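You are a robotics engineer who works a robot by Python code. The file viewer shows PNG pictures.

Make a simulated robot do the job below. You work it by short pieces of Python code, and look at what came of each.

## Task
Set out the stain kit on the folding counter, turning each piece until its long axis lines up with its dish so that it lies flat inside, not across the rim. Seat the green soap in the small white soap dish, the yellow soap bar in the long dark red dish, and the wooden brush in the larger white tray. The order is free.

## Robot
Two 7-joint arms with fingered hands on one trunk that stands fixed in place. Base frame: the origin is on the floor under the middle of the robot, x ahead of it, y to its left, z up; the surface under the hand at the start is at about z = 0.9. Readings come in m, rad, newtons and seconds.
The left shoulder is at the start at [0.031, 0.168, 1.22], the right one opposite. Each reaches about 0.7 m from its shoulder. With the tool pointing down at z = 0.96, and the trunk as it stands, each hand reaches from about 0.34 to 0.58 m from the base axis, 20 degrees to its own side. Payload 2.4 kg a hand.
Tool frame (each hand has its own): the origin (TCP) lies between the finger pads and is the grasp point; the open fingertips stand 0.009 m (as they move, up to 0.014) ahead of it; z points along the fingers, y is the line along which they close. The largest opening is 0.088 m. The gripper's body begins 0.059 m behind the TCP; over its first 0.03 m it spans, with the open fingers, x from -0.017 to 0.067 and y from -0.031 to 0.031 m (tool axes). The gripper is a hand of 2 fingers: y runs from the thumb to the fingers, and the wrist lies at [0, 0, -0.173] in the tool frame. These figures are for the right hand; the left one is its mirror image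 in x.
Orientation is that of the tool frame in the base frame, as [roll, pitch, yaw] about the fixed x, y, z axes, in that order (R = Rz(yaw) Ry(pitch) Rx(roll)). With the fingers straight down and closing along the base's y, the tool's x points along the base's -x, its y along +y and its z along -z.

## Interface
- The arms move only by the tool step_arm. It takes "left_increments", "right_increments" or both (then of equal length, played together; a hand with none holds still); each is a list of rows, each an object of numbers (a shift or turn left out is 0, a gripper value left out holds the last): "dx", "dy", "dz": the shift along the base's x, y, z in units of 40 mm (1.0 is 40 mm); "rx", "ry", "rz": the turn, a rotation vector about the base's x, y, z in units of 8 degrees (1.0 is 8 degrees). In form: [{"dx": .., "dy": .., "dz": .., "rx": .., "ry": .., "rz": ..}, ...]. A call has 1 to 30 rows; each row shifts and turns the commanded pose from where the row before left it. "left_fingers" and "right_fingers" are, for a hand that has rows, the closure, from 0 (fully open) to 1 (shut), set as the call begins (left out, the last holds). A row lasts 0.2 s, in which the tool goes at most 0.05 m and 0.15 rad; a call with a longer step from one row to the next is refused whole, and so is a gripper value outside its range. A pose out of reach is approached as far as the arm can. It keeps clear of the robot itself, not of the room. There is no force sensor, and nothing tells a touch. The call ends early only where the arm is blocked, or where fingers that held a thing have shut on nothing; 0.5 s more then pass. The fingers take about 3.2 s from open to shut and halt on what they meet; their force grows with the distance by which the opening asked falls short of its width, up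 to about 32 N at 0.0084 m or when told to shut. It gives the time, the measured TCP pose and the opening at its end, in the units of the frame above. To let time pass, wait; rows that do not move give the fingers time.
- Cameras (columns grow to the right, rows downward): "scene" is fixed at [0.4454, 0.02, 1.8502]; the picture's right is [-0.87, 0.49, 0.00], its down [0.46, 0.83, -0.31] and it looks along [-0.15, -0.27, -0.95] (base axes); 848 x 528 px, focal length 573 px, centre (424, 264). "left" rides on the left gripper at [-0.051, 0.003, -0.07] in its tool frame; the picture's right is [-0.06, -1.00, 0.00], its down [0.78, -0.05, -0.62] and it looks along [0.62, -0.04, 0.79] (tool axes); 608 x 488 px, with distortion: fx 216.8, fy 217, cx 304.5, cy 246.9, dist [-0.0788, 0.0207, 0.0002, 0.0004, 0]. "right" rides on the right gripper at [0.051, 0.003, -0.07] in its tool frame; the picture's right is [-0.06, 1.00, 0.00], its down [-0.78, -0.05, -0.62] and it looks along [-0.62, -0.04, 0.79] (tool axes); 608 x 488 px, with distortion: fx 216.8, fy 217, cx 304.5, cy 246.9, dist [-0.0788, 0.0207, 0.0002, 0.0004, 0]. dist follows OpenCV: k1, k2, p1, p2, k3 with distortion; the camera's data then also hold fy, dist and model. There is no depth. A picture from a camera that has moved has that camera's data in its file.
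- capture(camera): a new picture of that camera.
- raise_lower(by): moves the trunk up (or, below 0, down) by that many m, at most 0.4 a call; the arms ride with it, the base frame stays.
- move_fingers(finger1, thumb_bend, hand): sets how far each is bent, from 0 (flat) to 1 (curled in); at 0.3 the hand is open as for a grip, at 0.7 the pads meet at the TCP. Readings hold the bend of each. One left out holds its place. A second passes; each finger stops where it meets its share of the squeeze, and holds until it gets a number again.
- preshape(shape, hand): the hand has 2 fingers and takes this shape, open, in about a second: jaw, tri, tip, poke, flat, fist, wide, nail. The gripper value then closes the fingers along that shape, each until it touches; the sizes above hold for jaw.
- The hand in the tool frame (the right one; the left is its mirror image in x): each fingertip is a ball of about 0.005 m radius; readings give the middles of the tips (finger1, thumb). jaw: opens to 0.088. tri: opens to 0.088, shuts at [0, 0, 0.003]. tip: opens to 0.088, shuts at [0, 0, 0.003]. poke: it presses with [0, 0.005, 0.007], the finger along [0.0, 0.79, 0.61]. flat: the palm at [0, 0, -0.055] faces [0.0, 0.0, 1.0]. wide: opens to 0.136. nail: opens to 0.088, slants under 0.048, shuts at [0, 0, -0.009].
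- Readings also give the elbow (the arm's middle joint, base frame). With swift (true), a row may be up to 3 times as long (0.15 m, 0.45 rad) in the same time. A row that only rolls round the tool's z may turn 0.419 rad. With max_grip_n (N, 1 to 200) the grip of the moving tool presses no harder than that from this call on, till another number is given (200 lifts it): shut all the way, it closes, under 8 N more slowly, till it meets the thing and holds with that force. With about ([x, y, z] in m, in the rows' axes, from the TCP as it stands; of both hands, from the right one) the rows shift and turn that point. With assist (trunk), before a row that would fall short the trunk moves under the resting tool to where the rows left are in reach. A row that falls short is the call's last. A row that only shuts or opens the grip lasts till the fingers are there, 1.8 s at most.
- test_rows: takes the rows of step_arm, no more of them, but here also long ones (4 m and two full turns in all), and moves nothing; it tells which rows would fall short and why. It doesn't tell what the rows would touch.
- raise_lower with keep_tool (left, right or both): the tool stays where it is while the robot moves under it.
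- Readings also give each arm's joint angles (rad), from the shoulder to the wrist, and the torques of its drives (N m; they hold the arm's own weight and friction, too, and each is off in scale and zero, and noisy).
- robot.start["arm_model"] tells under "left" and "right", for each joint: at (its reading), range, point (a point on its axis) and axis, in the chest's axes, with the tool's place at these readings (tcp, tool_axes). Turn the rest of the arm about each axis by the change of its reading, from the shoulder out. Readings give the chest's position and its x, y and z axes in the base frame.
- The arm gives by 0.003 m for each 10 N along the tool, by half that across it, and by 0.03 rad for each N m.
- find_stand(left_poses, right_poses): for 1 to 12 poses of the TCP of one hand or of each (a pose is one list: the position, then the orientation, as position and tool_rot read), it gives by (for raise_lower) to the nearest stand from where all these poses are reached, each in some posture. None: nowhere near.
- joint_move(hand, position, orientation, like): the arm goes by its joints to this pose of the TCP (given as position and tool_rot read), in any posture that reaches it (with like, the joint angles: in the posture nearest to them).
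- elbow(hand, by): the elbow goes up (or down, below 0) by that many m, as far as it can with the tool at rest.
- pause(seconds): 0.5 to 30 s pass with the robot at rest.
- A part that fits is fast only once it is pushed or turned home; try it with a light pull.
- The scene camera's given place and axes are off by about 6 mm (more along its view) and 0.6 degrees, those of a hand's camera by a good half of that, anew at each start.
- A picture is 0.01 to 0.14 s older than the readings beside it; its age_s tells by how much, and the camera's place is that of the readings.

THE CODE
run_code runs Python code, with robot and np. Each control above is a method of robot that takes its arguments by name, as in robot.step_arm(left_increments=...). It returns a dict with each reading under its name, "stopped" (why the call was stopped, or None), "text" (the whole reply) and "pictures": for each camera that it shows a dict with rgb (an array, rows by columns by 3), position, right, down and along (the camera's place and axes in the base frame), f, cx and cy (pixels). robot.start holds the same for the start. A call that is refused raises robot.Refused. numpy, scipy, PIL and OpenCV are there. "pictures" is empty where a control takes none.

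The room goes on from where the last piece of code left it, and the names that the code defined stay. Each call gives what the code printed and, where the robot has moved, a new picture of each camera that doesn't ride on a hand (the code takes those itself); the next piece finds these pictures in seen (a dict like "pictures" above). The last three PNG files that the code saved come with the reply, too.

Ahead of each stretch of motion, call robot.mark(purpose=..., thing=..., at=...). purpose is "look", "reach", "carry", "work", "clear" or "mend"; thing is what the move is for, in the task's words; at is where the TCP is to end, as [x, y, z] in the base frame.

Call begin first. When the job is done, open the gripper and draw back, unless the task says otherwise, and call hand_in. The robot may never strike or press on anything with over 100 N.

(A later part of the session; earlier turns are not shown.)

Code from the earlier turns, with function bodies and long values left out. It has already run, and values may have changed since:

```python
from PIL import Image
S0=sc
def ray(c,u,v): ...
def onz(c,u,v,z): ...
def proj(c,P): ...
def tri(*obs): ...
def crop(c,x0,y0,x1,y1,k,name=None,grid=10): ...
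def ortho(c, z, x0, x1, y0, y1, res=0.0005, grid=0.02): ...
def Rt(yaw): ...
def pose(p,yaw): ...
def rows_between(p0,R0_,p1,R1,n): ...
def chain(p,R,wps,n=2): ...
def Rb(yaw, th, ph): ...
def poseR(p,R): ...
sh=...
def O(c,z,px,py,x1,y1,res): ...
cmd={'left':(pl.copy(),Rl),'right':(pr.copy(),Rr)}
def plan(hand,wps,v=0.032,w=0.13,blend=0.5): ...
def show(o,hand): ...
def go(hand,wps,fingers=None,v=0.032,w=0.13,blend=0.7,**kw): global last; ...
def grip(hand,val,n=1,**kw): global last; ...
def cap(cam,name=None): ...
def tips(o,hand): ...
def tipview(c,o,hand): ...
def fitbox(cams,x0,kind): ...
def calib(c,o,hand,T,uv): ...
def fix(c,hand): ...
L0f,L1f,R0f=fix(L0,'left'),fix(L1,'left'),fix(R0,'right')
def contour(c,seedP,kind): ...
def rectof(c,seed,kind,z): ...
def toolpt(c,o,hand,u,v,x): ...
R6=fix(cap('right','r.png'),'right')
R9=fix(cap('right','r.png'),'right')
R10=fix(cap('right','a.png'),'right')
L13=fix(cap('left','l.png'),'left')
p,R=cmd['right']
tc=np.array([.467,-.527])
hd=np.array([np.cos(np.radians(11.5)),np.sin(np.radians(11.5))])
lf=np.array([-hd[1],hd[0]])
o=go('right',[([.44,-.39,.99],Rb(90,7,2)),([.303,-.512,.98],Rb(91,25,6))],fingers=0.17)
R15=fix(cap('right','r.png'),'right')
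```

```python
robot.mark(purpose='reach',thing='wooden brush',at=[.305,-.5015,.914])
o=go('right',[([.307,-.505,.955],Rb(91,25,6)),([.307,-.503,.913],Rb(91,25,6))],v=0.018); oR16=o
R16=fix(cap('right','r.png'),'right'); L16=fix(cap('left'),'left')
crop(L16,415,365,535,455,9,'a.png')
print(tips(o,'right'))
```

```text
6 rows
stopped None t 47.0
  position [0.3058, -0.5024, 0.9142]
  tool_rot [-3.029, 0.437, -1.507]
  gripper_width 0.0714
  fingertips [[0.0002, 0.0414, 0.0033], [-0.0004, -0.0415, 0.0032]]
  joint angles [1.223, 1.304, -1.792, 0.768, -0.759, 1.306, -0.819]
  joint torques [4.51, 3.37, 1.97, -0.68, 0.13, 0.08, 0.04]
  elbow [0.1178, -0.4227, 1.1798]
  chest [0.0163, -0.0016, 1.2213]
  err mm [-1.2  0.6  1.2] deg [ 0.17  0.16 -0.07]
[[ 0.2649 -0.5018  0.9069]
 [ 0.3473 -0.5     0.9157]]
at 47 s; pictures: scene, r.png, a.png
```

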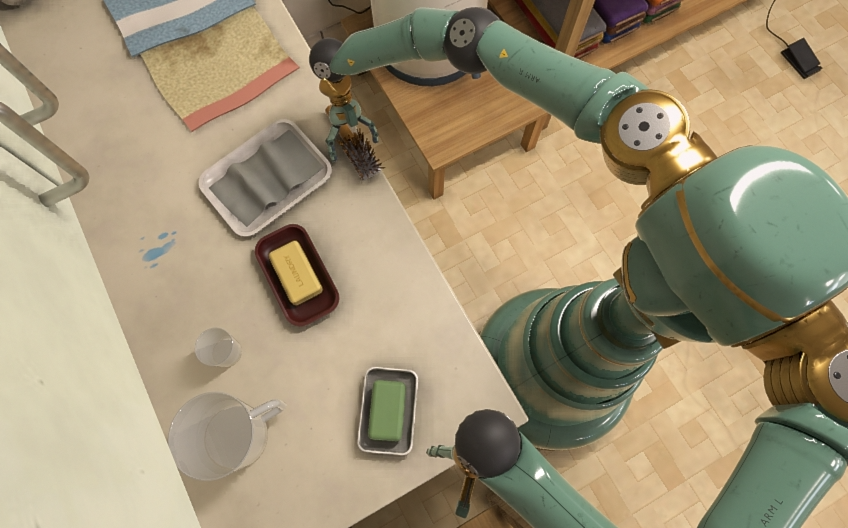

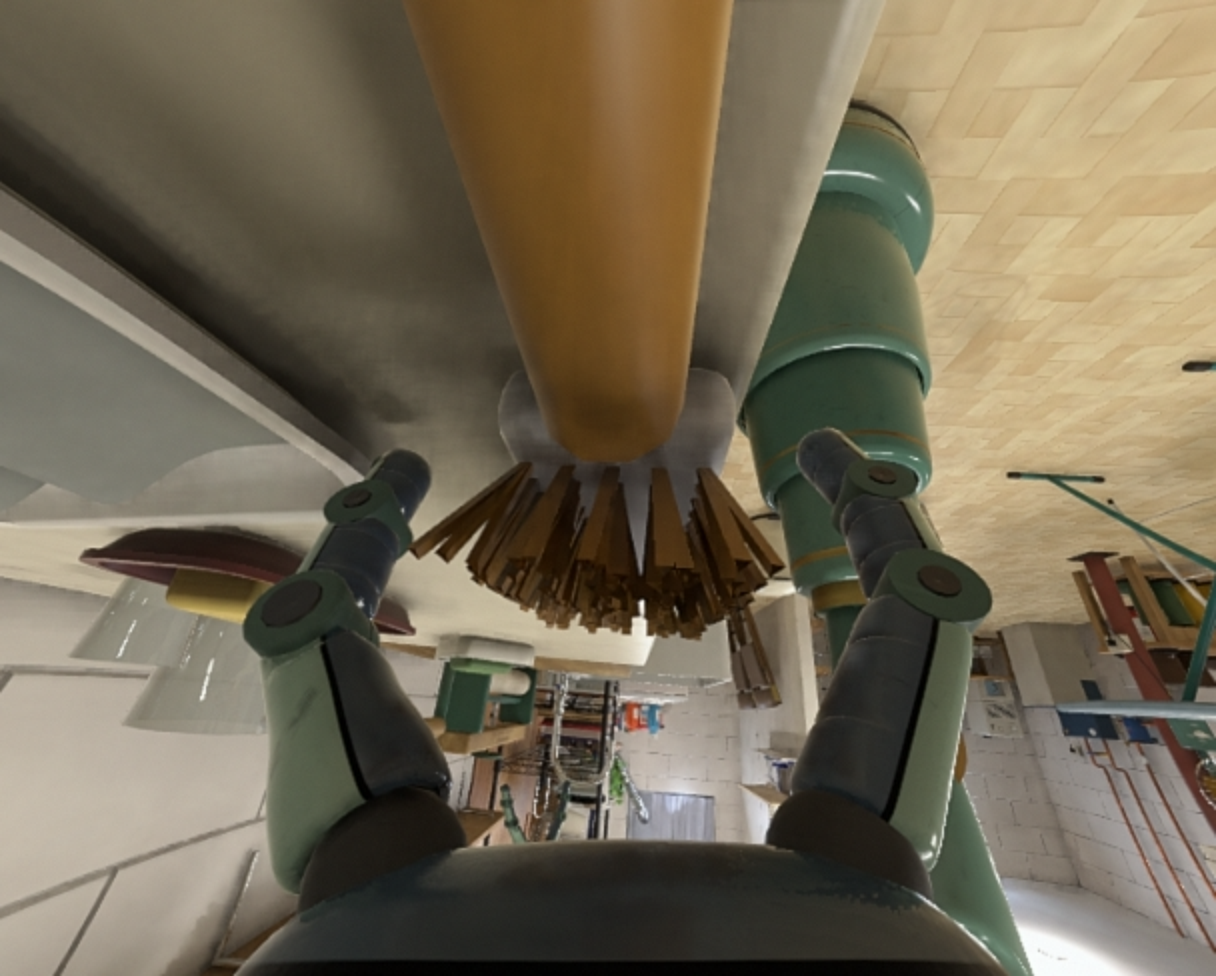

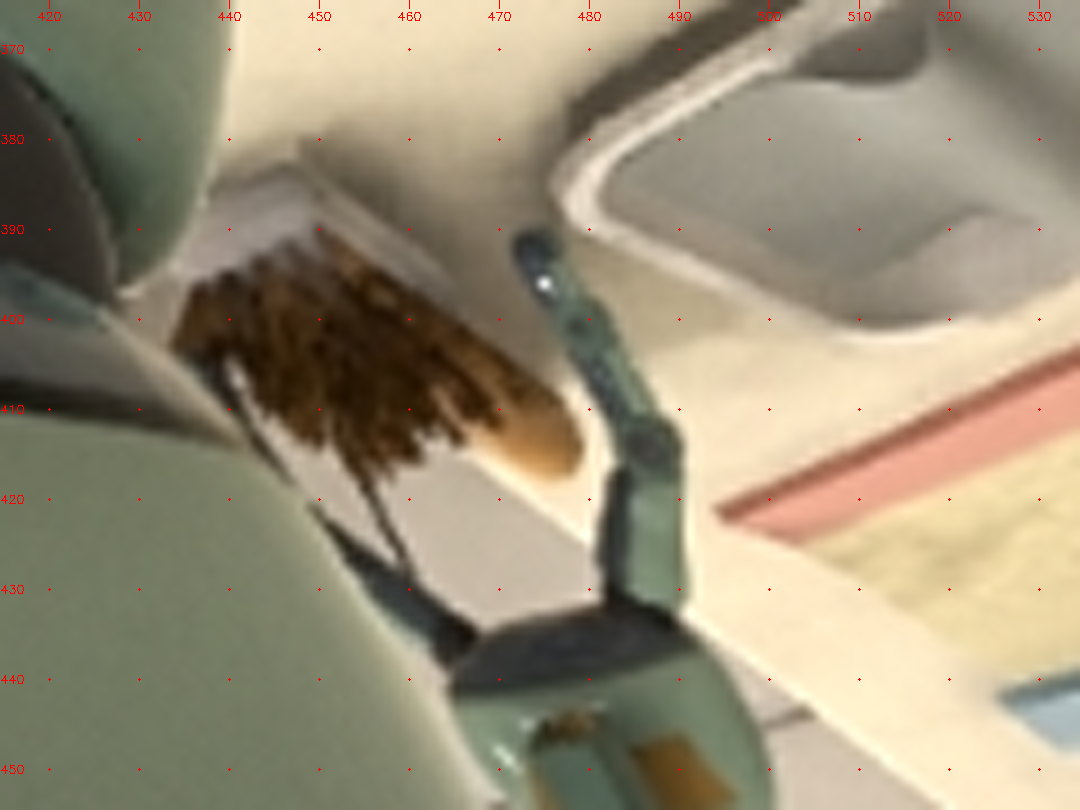

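```python
for n,a,b in [('root L',(279,130),(528,462)),('root R',(335,129.5),(700,468)),('root M',(321,130),(659,468)),('bottom L',(281,98),(520,370)),('bottom R',(333,96.5),(698,368)),('wide L',(270,114),(498,415)),('wide R',(346,112),(735,410)),('handle top',(307,116.5),(610,462)),('bristle tip',(246,140),(413,553))]:
    print(n,tri((R15,*a),(R16,b[0]/2-.25,b[1]/2-.25)))
print(proj(R16,tips(oR16,'right'))*2)
```

```text
root L (array([ 0.3202, -0.5099,  0.9196]), [0.0003, 0.0003])
root R (array([ 0.2908, -0.5101,  0.9192]), [0.0005, 0.0005])
root M (array([ 0.2979, -0.51  ,  0.9196]), [0.0003, 0.0003])
bottom L (array([ 0.3196, -0.5219,  0.9103]), [0.0012, 0.0012])
bottom R (array([ 0.2925, -0.5203,  0.9068]), [0.0003, 0.0003])
wide L (array([ 0.325 , -0.5155,  0.9141]), [0.0004, 0.0004])
wide R (array([ 0.2854, -0.5139,  0.9098]), [0.0005, 0.0005])
handle top (array([ 0.3048, -0.521 ,  0.9254]), [0.0007, 0.0007])
bristle tip (array([ 0.3312, -0.5189,  0.9398]), [0.0001, 0.0001])
[[827.8315 440.1217]
 [411.7876 464.7165]]
at 47 s; pictures: none, as the robot has not moved
```

```python
o=grip('right',1.0,max_grip_n=10); oR17=o; print(o['right_bend'],tips(o,'right'))
R17=fix(cap('right','r.png'),'right'); L17=fix(cap('left'),'left')
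crop(L17,415,365,535,455,9,'a.png')
Image.fromarray(np.hstack([ortho(c,.917,.34,.60,-.64,-.42,0.0005,0.02) for c in (R6,R15,S0)])).save('b.png')
```

```text
stopped None t 50.1
  position [0.3059, -0.5023, 0.9144]
  tool_rot [-3.03, 0.438, -1.509]
  gripper_width 0.0316
  fingertips [[0.0005, 0.0111, 0.0039], [0.0006, -0.0334, 0.0026]]
  joint angles [1.223, 1.304, -1.792, 0.768, -0.759, 1.306, -0.819]
  joint torques [4.48, 3.87, 1.69, -0.5, 0.0, 0.1, 0.07]
  elbow [0.1178, -0.4227, 1.1798]
  chest [0.0163, -0.0016, 1.2214]
  err mm [-1.1  0.7  1.4] deg [ 0.23  0.22 -0.16]
[0.64, 0.47] [[ 0.2952 -0.5012  0.9096]
 [ 0.3394 -0.5013  0.9152]]
at 50 s; pictures: scene, r.png, a.png, b.png
```

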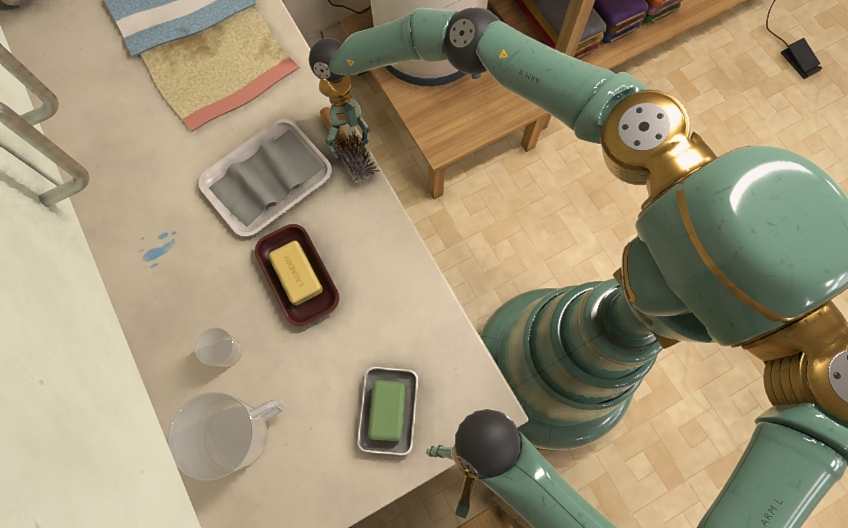

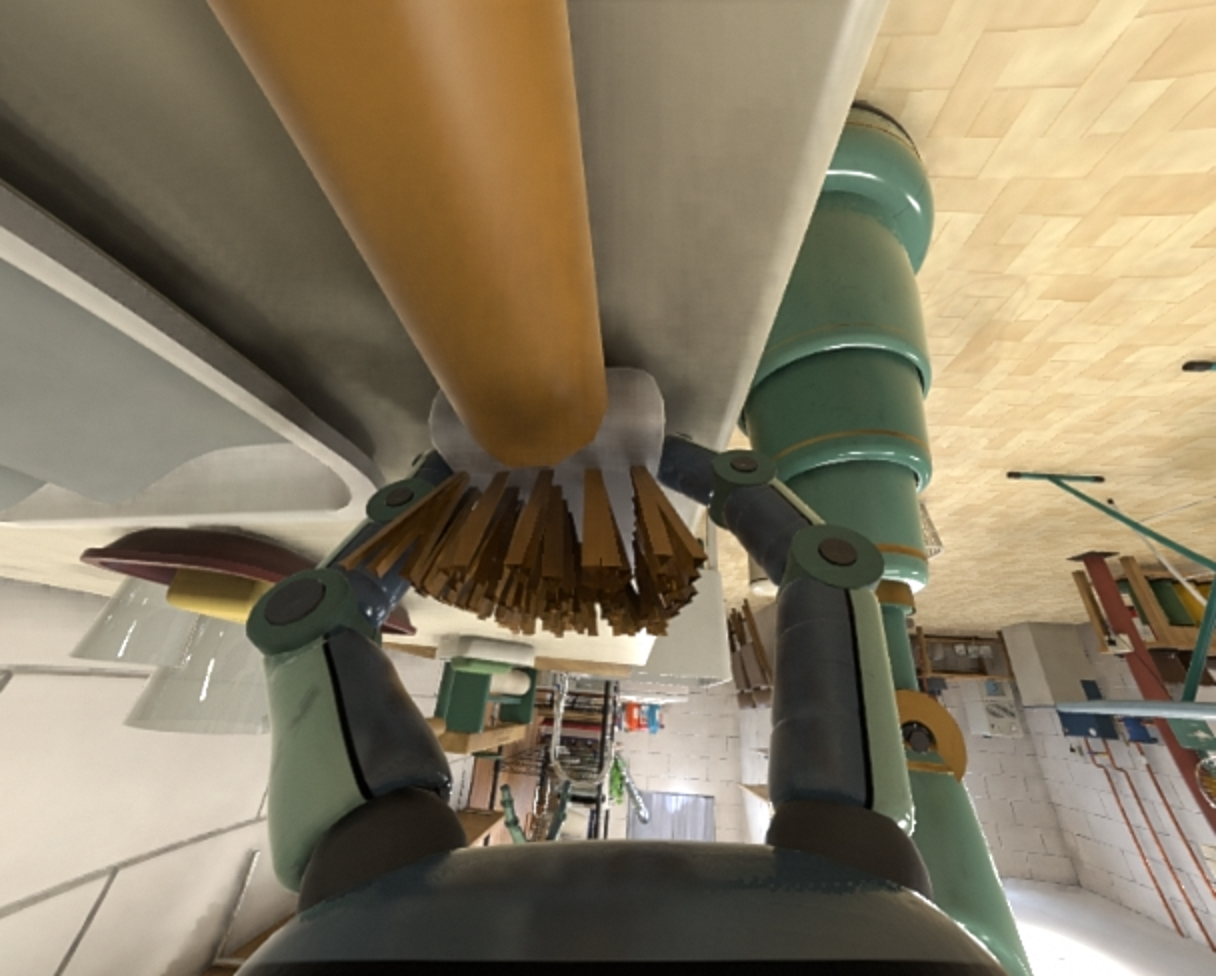

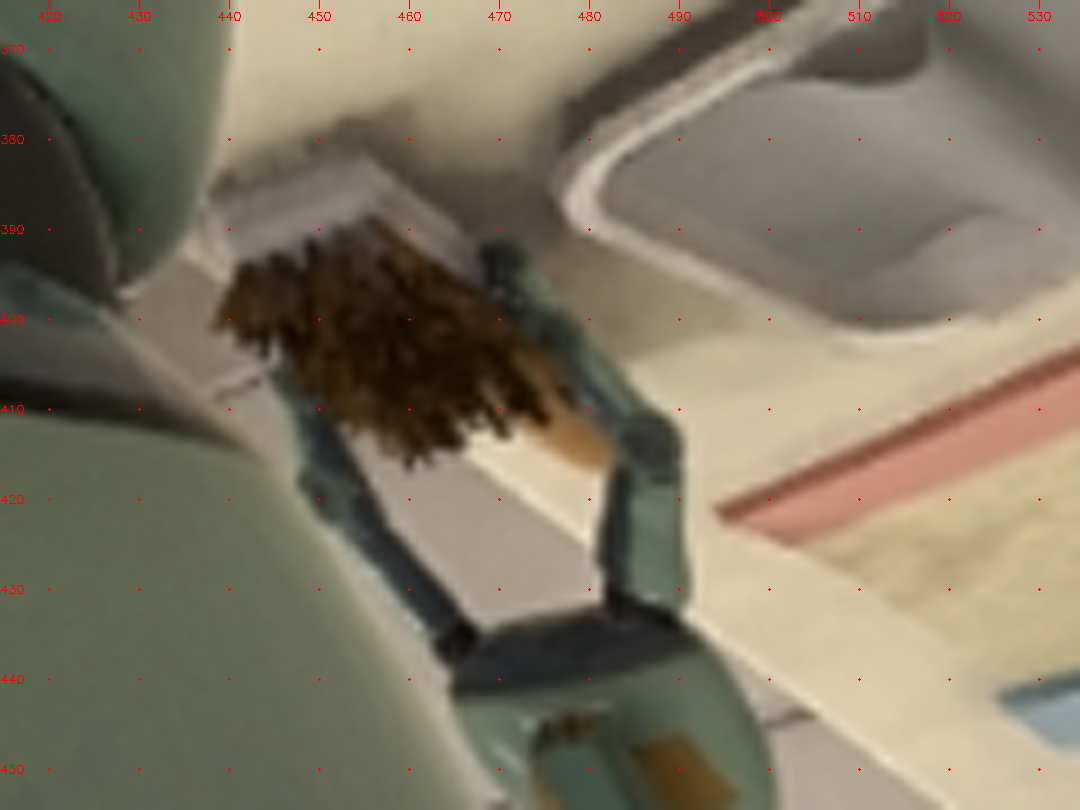

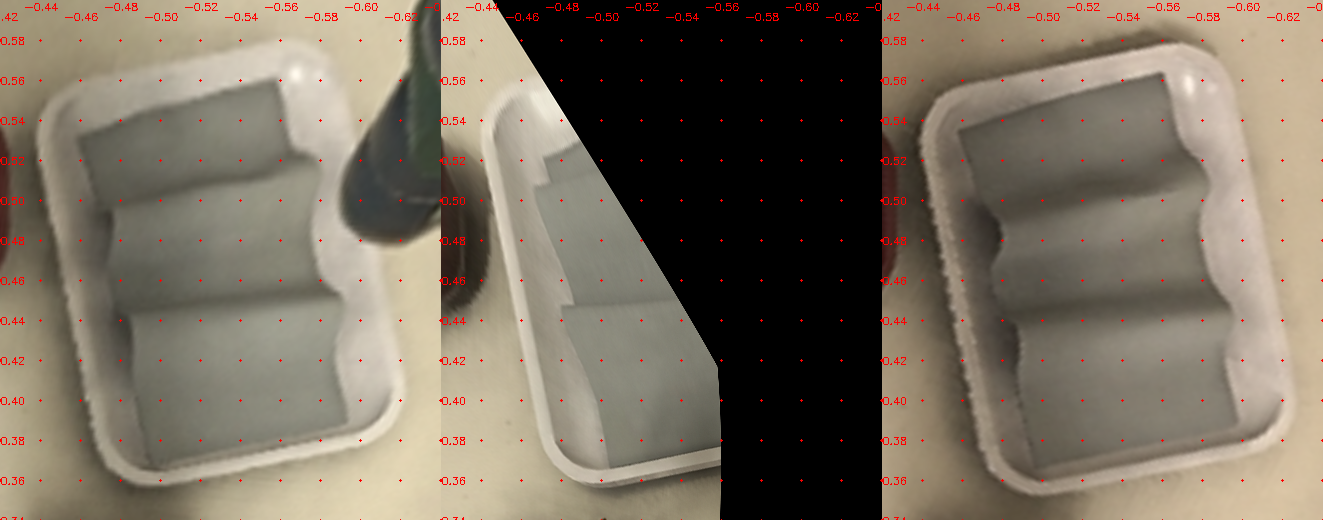

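```python
def hax(c,pts,z=.915):
    P=[onz(c,u/2-.25,v/2-.25,z) for u,v in pts]; a=(P[0]+P[1])/2;b=(P[2]+P[3])/2
    return a,b,np.degrees(np.arctan2(*(b-a)[1::-1]))
print(hax(R16,[(404,0),(734,0),(527,372),(690,368)]))
print(hax(R17,[(207,0),(567,0),(440,388),(606,370)]))
tc=np.array([.469,-.531]); hd=np.array([np.cos(np.radians(11)),np.sin(np.radians(11))]); lf=np.array([-hd[1],hd[0]])
p,R=cmd['right']
for sa,sl in [(0,0),(-.002,.003),(-.002,.006),(-.002,.01),(-.003,.014)]:
    d=tc+hd*(.0167+sa)+lf*(.0115+sl)
    w=[([.309,-.503,.965],Rb(91,25,6)),([*d,.96],Rb(11,25,6)),([*d,.915],Rb(11,25,6))]
    t=robot.test_rows(right_increments=chain(p,R,w,5))
    print(sa,sl,d,np.linalg.norm(np.array(w[-1][0])-.173*w[-1][1].as_matrix()[:,2]-sh),t['text'].split('\n')[0][:220])
```

```text
(array([ 0.3076, -0.5639,  0.915 ]), array([ 0.3065, -0.528 ,  0.915 ]), np.float64(91.66812735780174))
(array([ 0.3203, -0.5641,  0.915 ]), array([ 0.3195, -0.5253,  0.915 ]), np.float64(91.14138888826511))
0 0 [ 0.4832 -0.5165] 0.5340935758964848 right hand would fall short: row 14, 15 (row 14: the arm is stretched; short by 0.009 m and 0.0 rad; the last pose is in reach with the trunk moved by -0.05 m; with assist the robot looks for a place from which the rows 
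-0.002 0.003 [ 0.4807 -0.514 ] 0.5306360539985032 right hand would fall short: row 15 (row 15: the arm is stretched; short by 0.006 m and 0.0 rad; the last pose is in reach with the trunk moved by -0.05 m; with assist the robot looks for a place from which the rows are 
-0.002 0.006 [ 0.4801 -0.511 ] 0.5283215279385444 every row is in reach
-0.002 0.01 [ 0.4793 -0.5071] 0.525246282224132 every row is in reach
-0.003 0.014 [ 0.4776 -0.5034] 0.521605700267667 every row is in reach
at 50 s; pictures: scene
```

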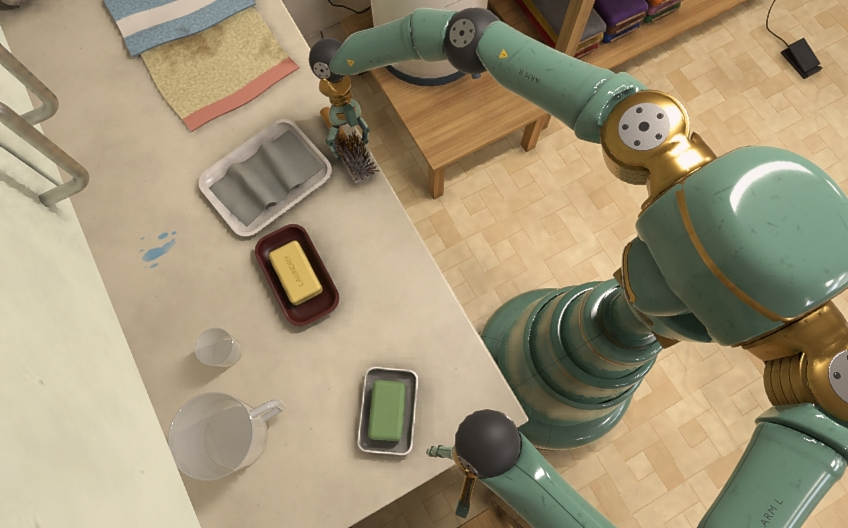

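```python
d=tc+hd*(.0167-.002)+lf*(.0115+.009)
robot.mark(purpose='carry',thing='wooden brush',at=[float(d[0]),float(d[1]),.925])
o=go('right',[([.309,-.503,.968],Rb(91,25,6)),([*d,.96],Rb(11,25,6))],v=0.02,w=0.12); oR18=o
R18=fix(cap('right','r.png'),'right'); L18=fix(cap('left'),'left')
crop(L18,465,320,608,430,8,'a.png');
```

```text
17 rows
stopped None t 54.3
  position [0.4788, -0.5054, 0.9613]
  tool_rot [-3.027, 0.433, -2.899]
  gripper_width 0.0316
  fingertips [[0.0005, 0.0111, 0.0039], [0.0006, -0.0334, 0.0026]]
  joint angles [1.522, 1.035, -1.976, 0.695, -1.0, 0.815, 0.846]
  joint torques [8.04, 0.88, 2.0, -0.53, 0.05, -0.15, 0.03]
  elbow [0.1891, -0.3865, 1.1921]
  chest [0.0162, -0.0025, 1.2216]
  err mm [-0.7  2.7  1.3] deg [0.03 0.05 0.13]
at 54 s; pictures: scene, r.png, a.png
```

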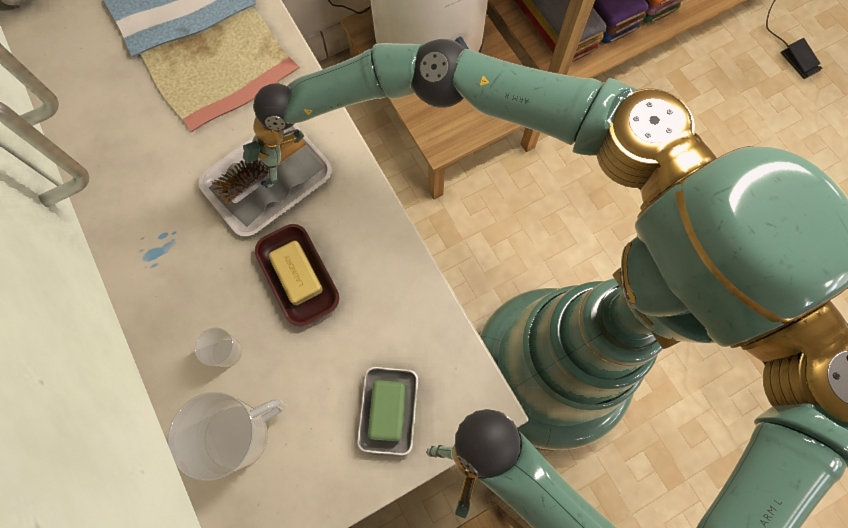

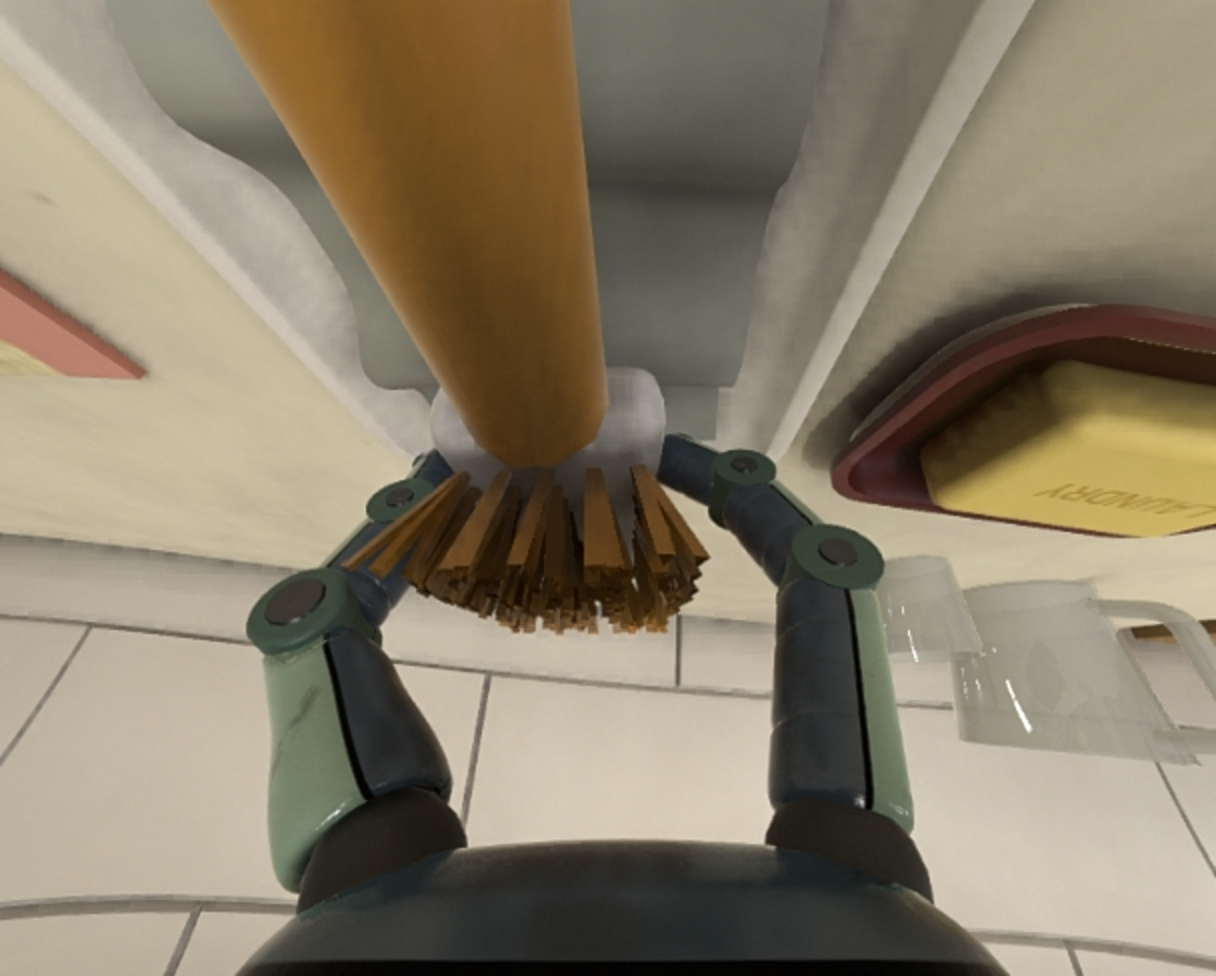

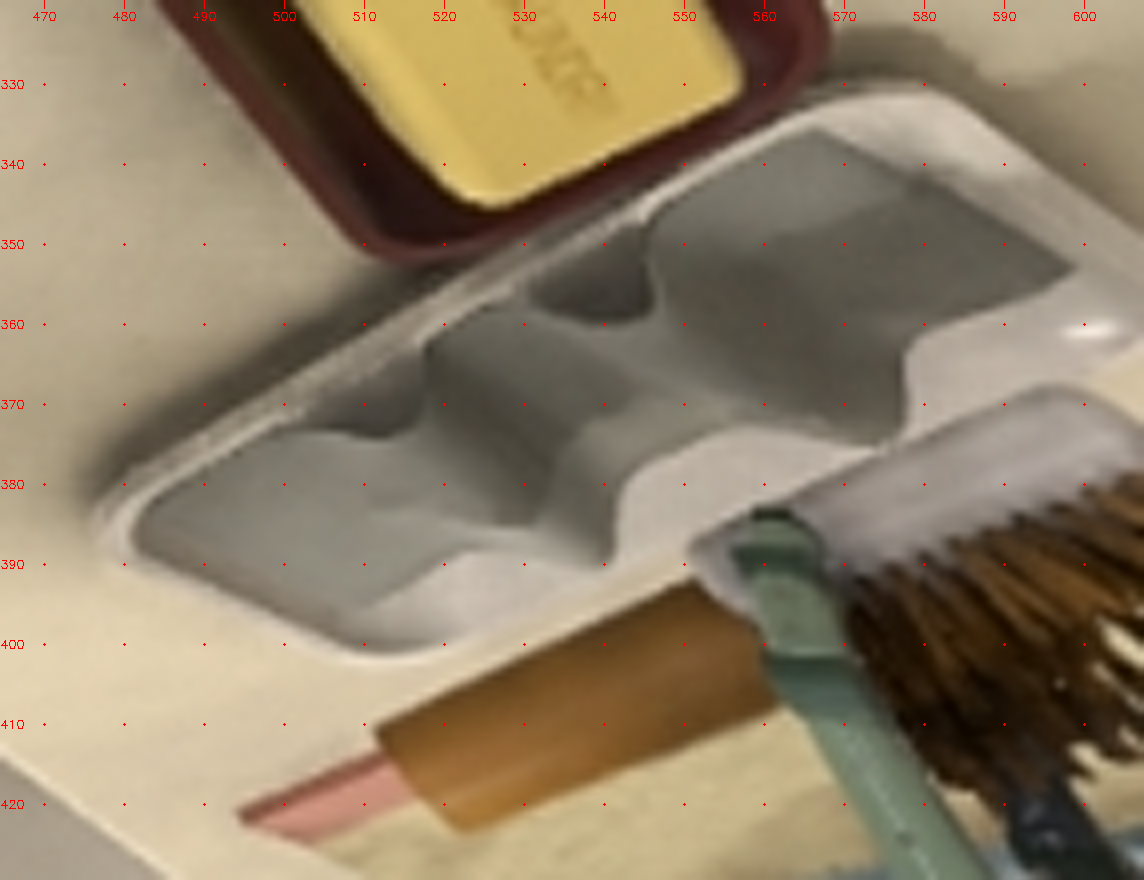

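```python
o=go('right',[([*d,.930],Rb(11,25,6))],v=0.009); oR19=o
R19=fix(cap('right','r.png'),'right'); L19=fix(cap('left'),'left')
crop(L19,465,320,608,430,8,'a.png');
```

```text
6 rows
stopped None t 55.8
  position [0.4795, -0.506, 0.9314]
  tool_rot [-3.027, 0.433, -2.898]
  gripper_width 0.0316
  fingertips [[0.0005, 0.0111, 0.0039], [0.0006, -0.0334, 0.0026]]
  joint angles [1.393, 0.967, -1.915, 0.562, -0.916, 0.792, 0.745]
  joint torques [7.93, 1.44, 1.72, -0.9, 0.12, -0.08, 0.05]
  elbow [0.1975, -0.3788, 1.1706]
  chest [0.0162, -0.0025, 1.2216]
  err mm [-0.   2.1  1.4] deg [0.03 0.05 0.19]
at 56 s; pictures: scene, r.png, a.png
```

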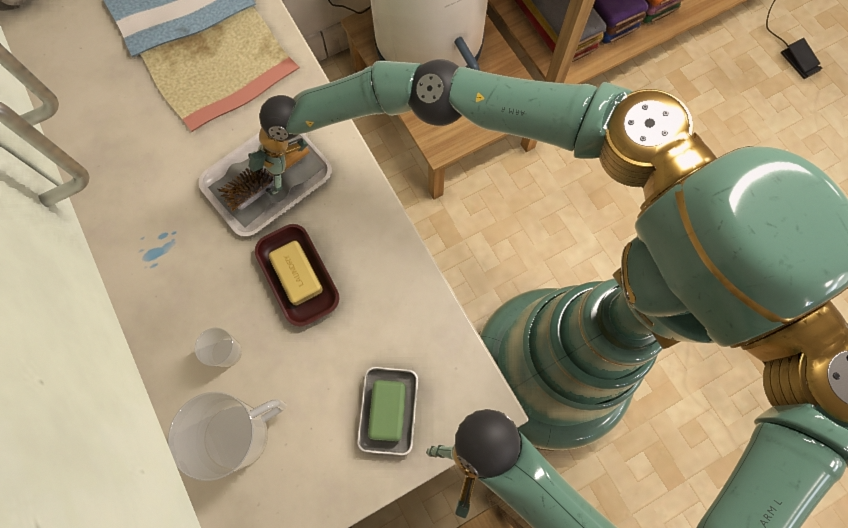

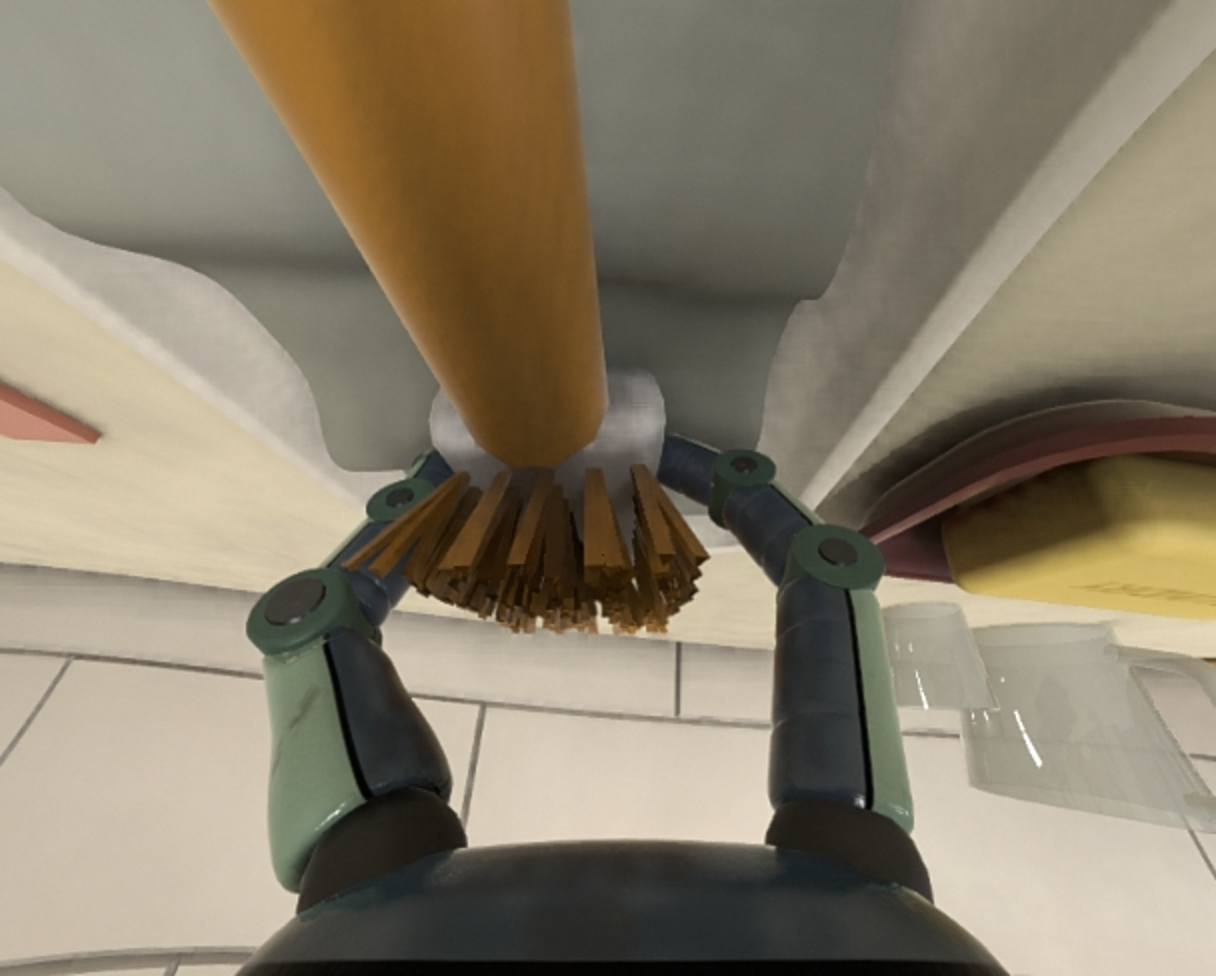

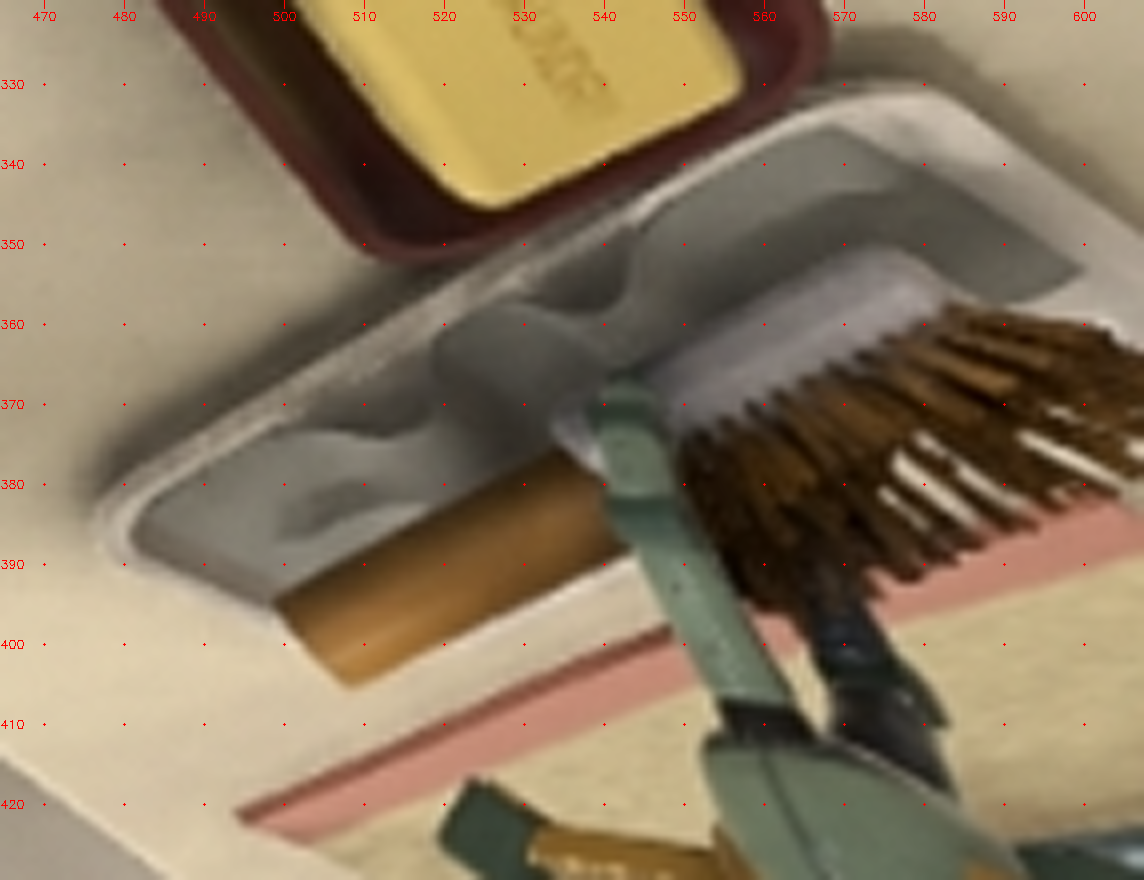

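```python
robot.mark(purpose='carry',thing='wooden brush',at=[float(d[0]),float(d[1]),.92])
o=go('right',[([*d,.919],Rb(11,25,6))],v=0.005); oR20=o
R20=fix(cap('right','r.png'),'right'); L20=fix(cap('left'),'left')
crop(L20,465,320,608,430,8,'a.png');
```

```text
4 rows
stopped None t 57.0
  position [0.4783, -0.5056, 0.9195]
  tool_rot [-3.029, 0.433, -2.898]
  gripper_width 0.0316
  fingertips [[0.0005, 0.0111, 0.0039], [0.0006, -0.0334, 0.0026]]
  joint angles [1.339, 0.925, -1.883, 0.478, -0.876, 0.798, 0.693]
  joint torques [8.65, 2.59, 1.11, -0.63, 0.01, -0.17, 0.1]
  elbow [0.2074, -0.3671, 1.1645]
  chest [0.0162, -0.0024, 1.2216]
  err mm [-1.2  2.5  0.5] deg [0.13 0.08 0.24]
at 57 s; pictures: scene, r.png, a.png
```

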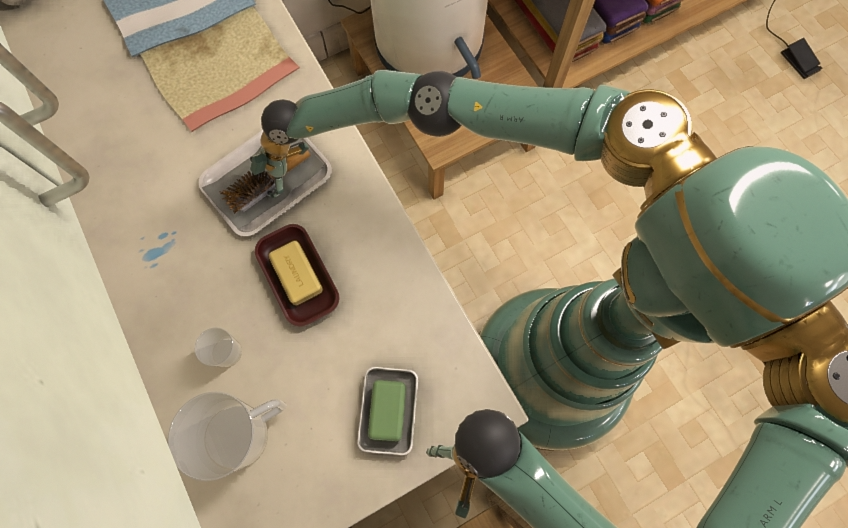

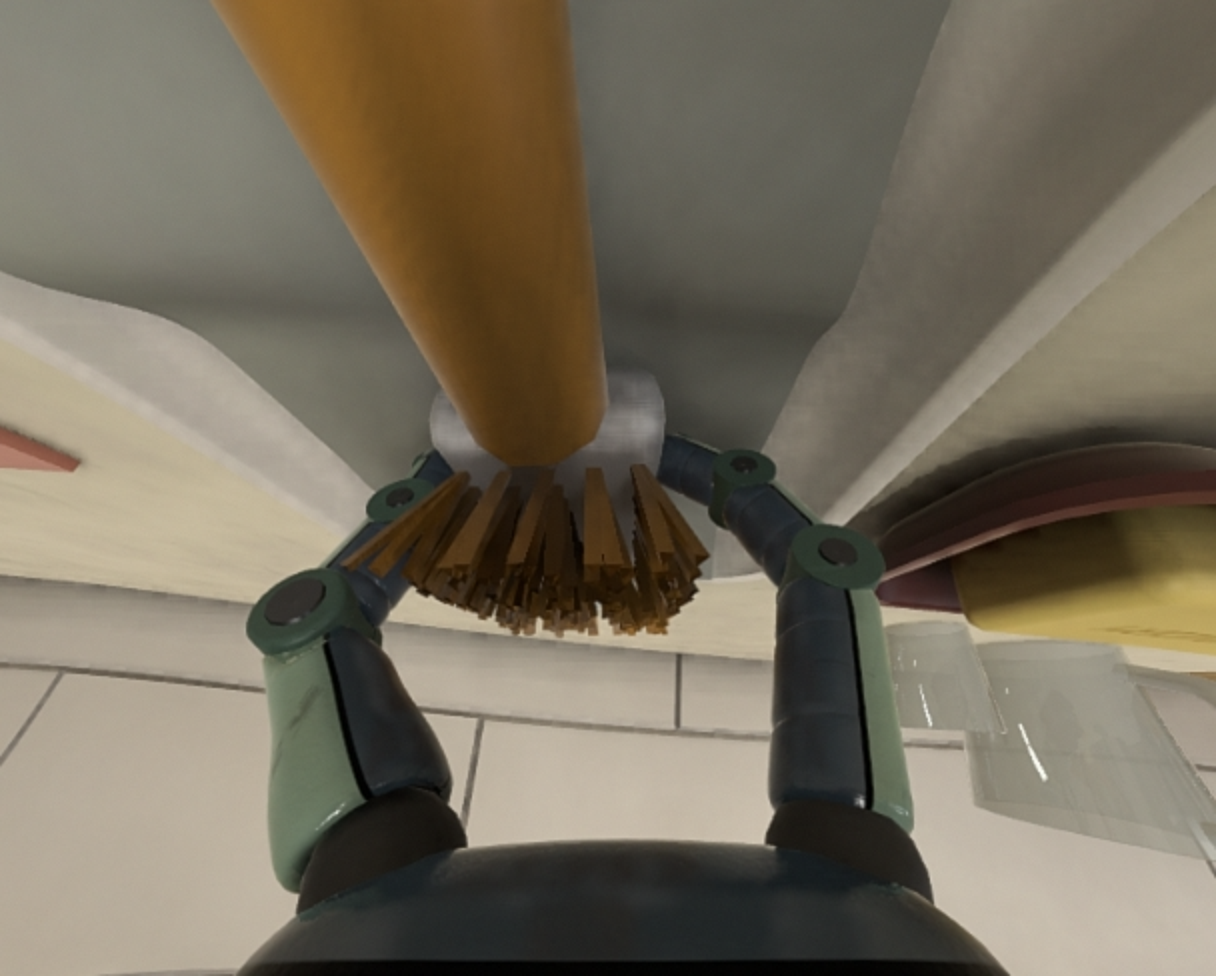

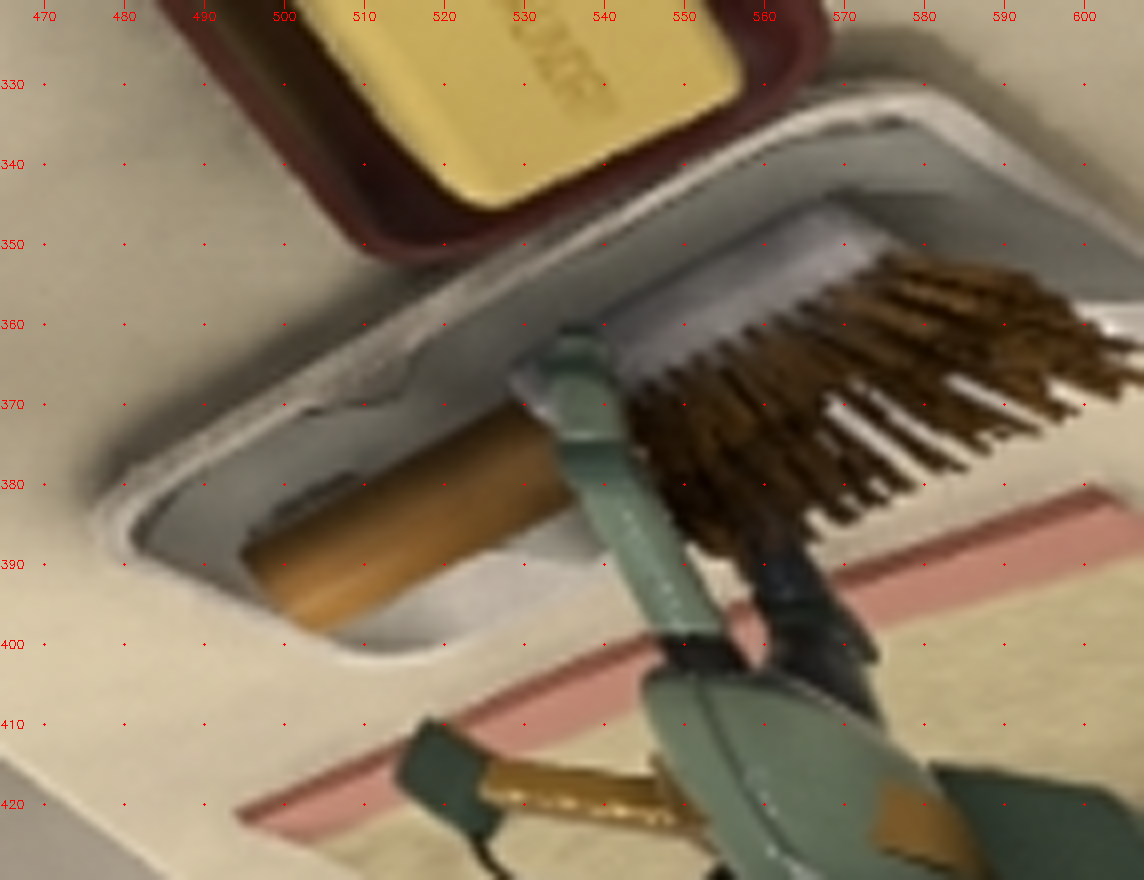

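```python
robot.mark(purpose='clear',thing='wooden brush',at=[.36,-.42,1.07])
o=robot.move_fingers(finger1=0.49,thumb_bend=0.31,hand='right'); show(o,'right'); print(o['right_bend'])
R21=fix(cap('right','r.png'),'right'); L21=fix(cap('left'),'left')
crop(L21,465,320,608,430,8,'a.png');
```

```text
stopped None t 58.2
  position [0.4784, -0.5057, 0.9199]
  tool_rot [-3.027, 0.433, -2.898]
  gripper_width 0.0552
  fingertips [[-0.0004, 0.0284, 0.0035], [-0.0003, -0.0422, 0.0046]]
  joint angles [1.34, 0.927, -1.883, 0.48, -0.878, 0.796, 0.695]
  joint torques [7.89, 2.08, 1.32, -0.77, 0.07, -0.11, 0.05]
  elbow [0.2074, -0.3671, 1.1645]
  chest [0.0161, -0.0024, 1.2216]
  err mm [-1.1  2.4  0.9] deg [0.03 0.05 0.19]
[0.49, 0.37]
at 58 s; pictures: scene, r.png, a.png
```

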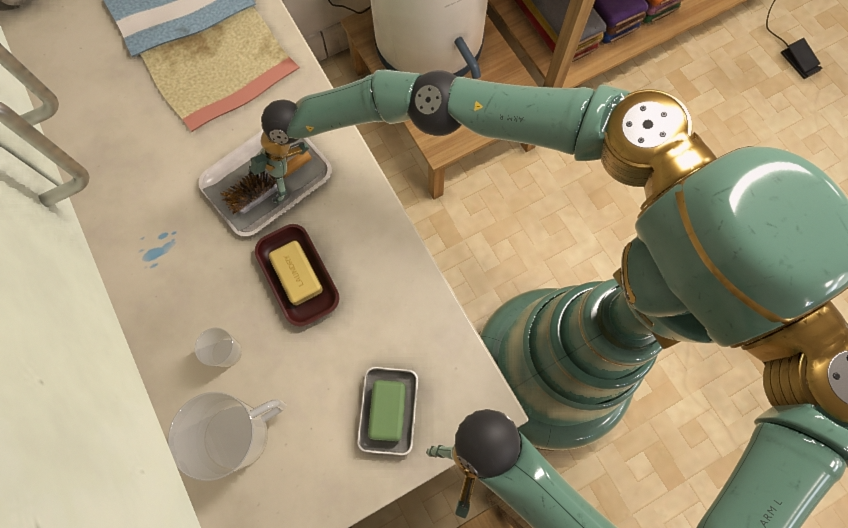

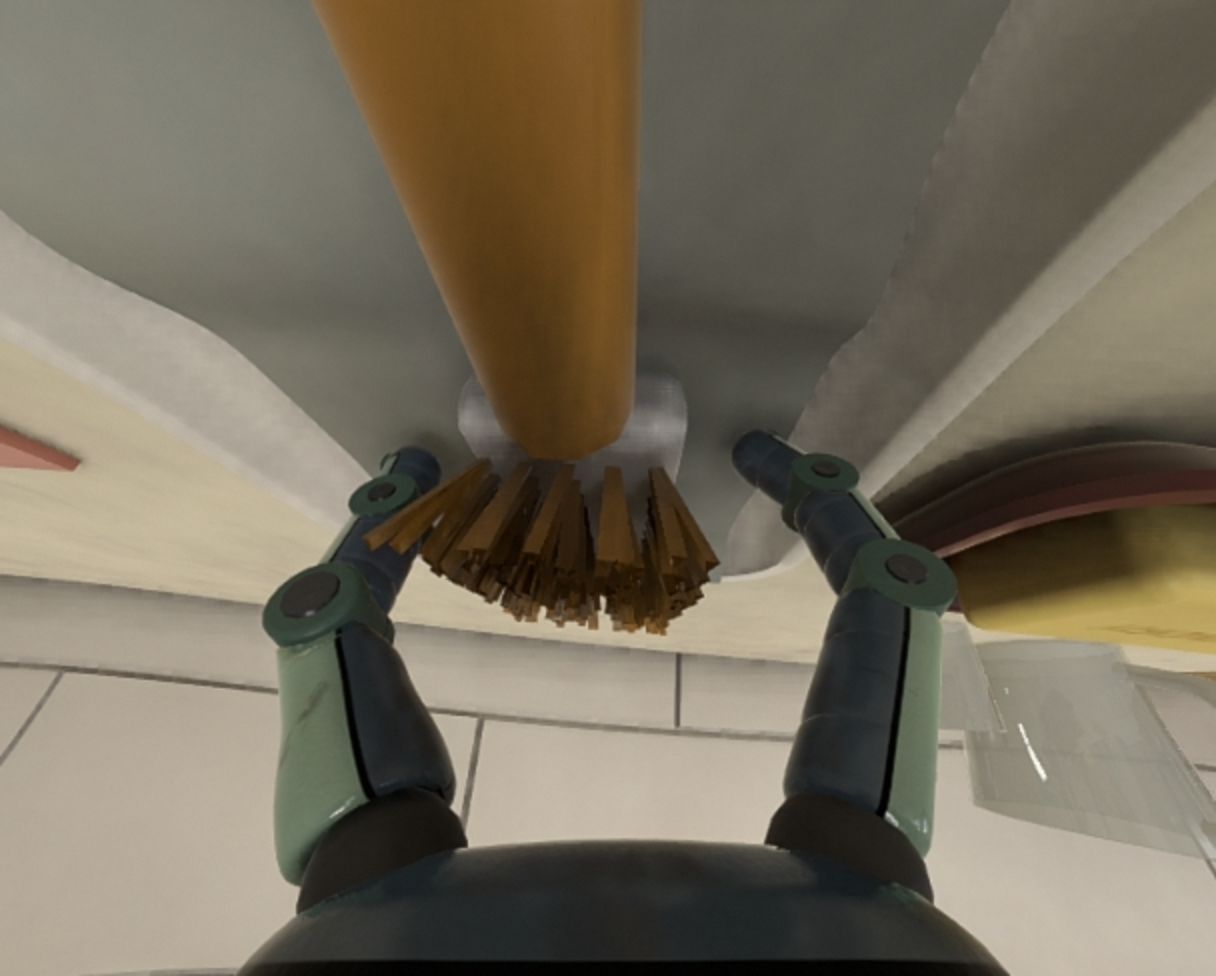

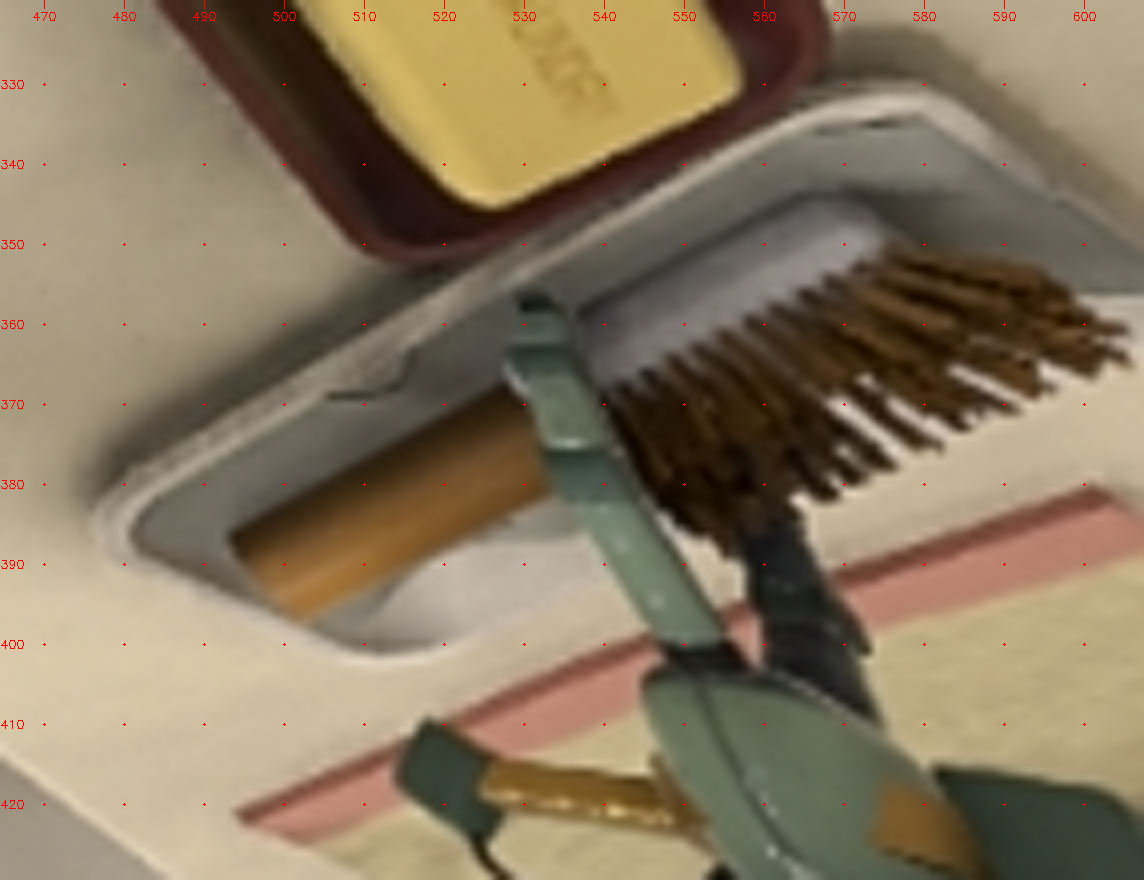

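```python
robot.mark(purpose='clear',thing='wooden brush',at=[.35,-.46,1.09])
d2=d-lf*.003
o=go('right',[([*d2,.935],Rb(11,25,6)),([*d2,.985],Rb(11,25,6)),([.35,-.46,1.09],Rb(5,10,0))],fingers=0.0,v=0.02); oR22=o
R22=fix(cap('right','r.png'),'right'); L22=fix(cap('left'),'left')
crop(L22,465,320,608,430,8,'a.png')
Image.fromarray(ortho(R22,.917,.34,.60,-.64,-.22,0.0004,0.02)).save('b.png')
```

```text
14 rows
stopped None t 61.9
  position [0.3494, -0.4585, 1.0914]
  tool_rot [-3.138, 0.176, -3.055]
  gripper_width 0.0878
  fingertips [[-0.0001, 0.049, 0.0042], [-0.0004, -0.049, 0.0034]]
  joint angles [2.236, 1.531, -2.061, 1.56, -1.543, 1.522, 1.508]
  joint torques [3.7, -5.26, 3.31, 0.19, 0.04, -0.09, 0.04]
  elbow [0.0665, -0.4364, 1.2309]
  chest [0.0148, -0.0022, 1.2215]
  err mm [-0.6  1.5  1.4] deg [-0.19 -0.1  -0.07]
at 62 s; pictures: scene, r.png, a.png, b.png
```

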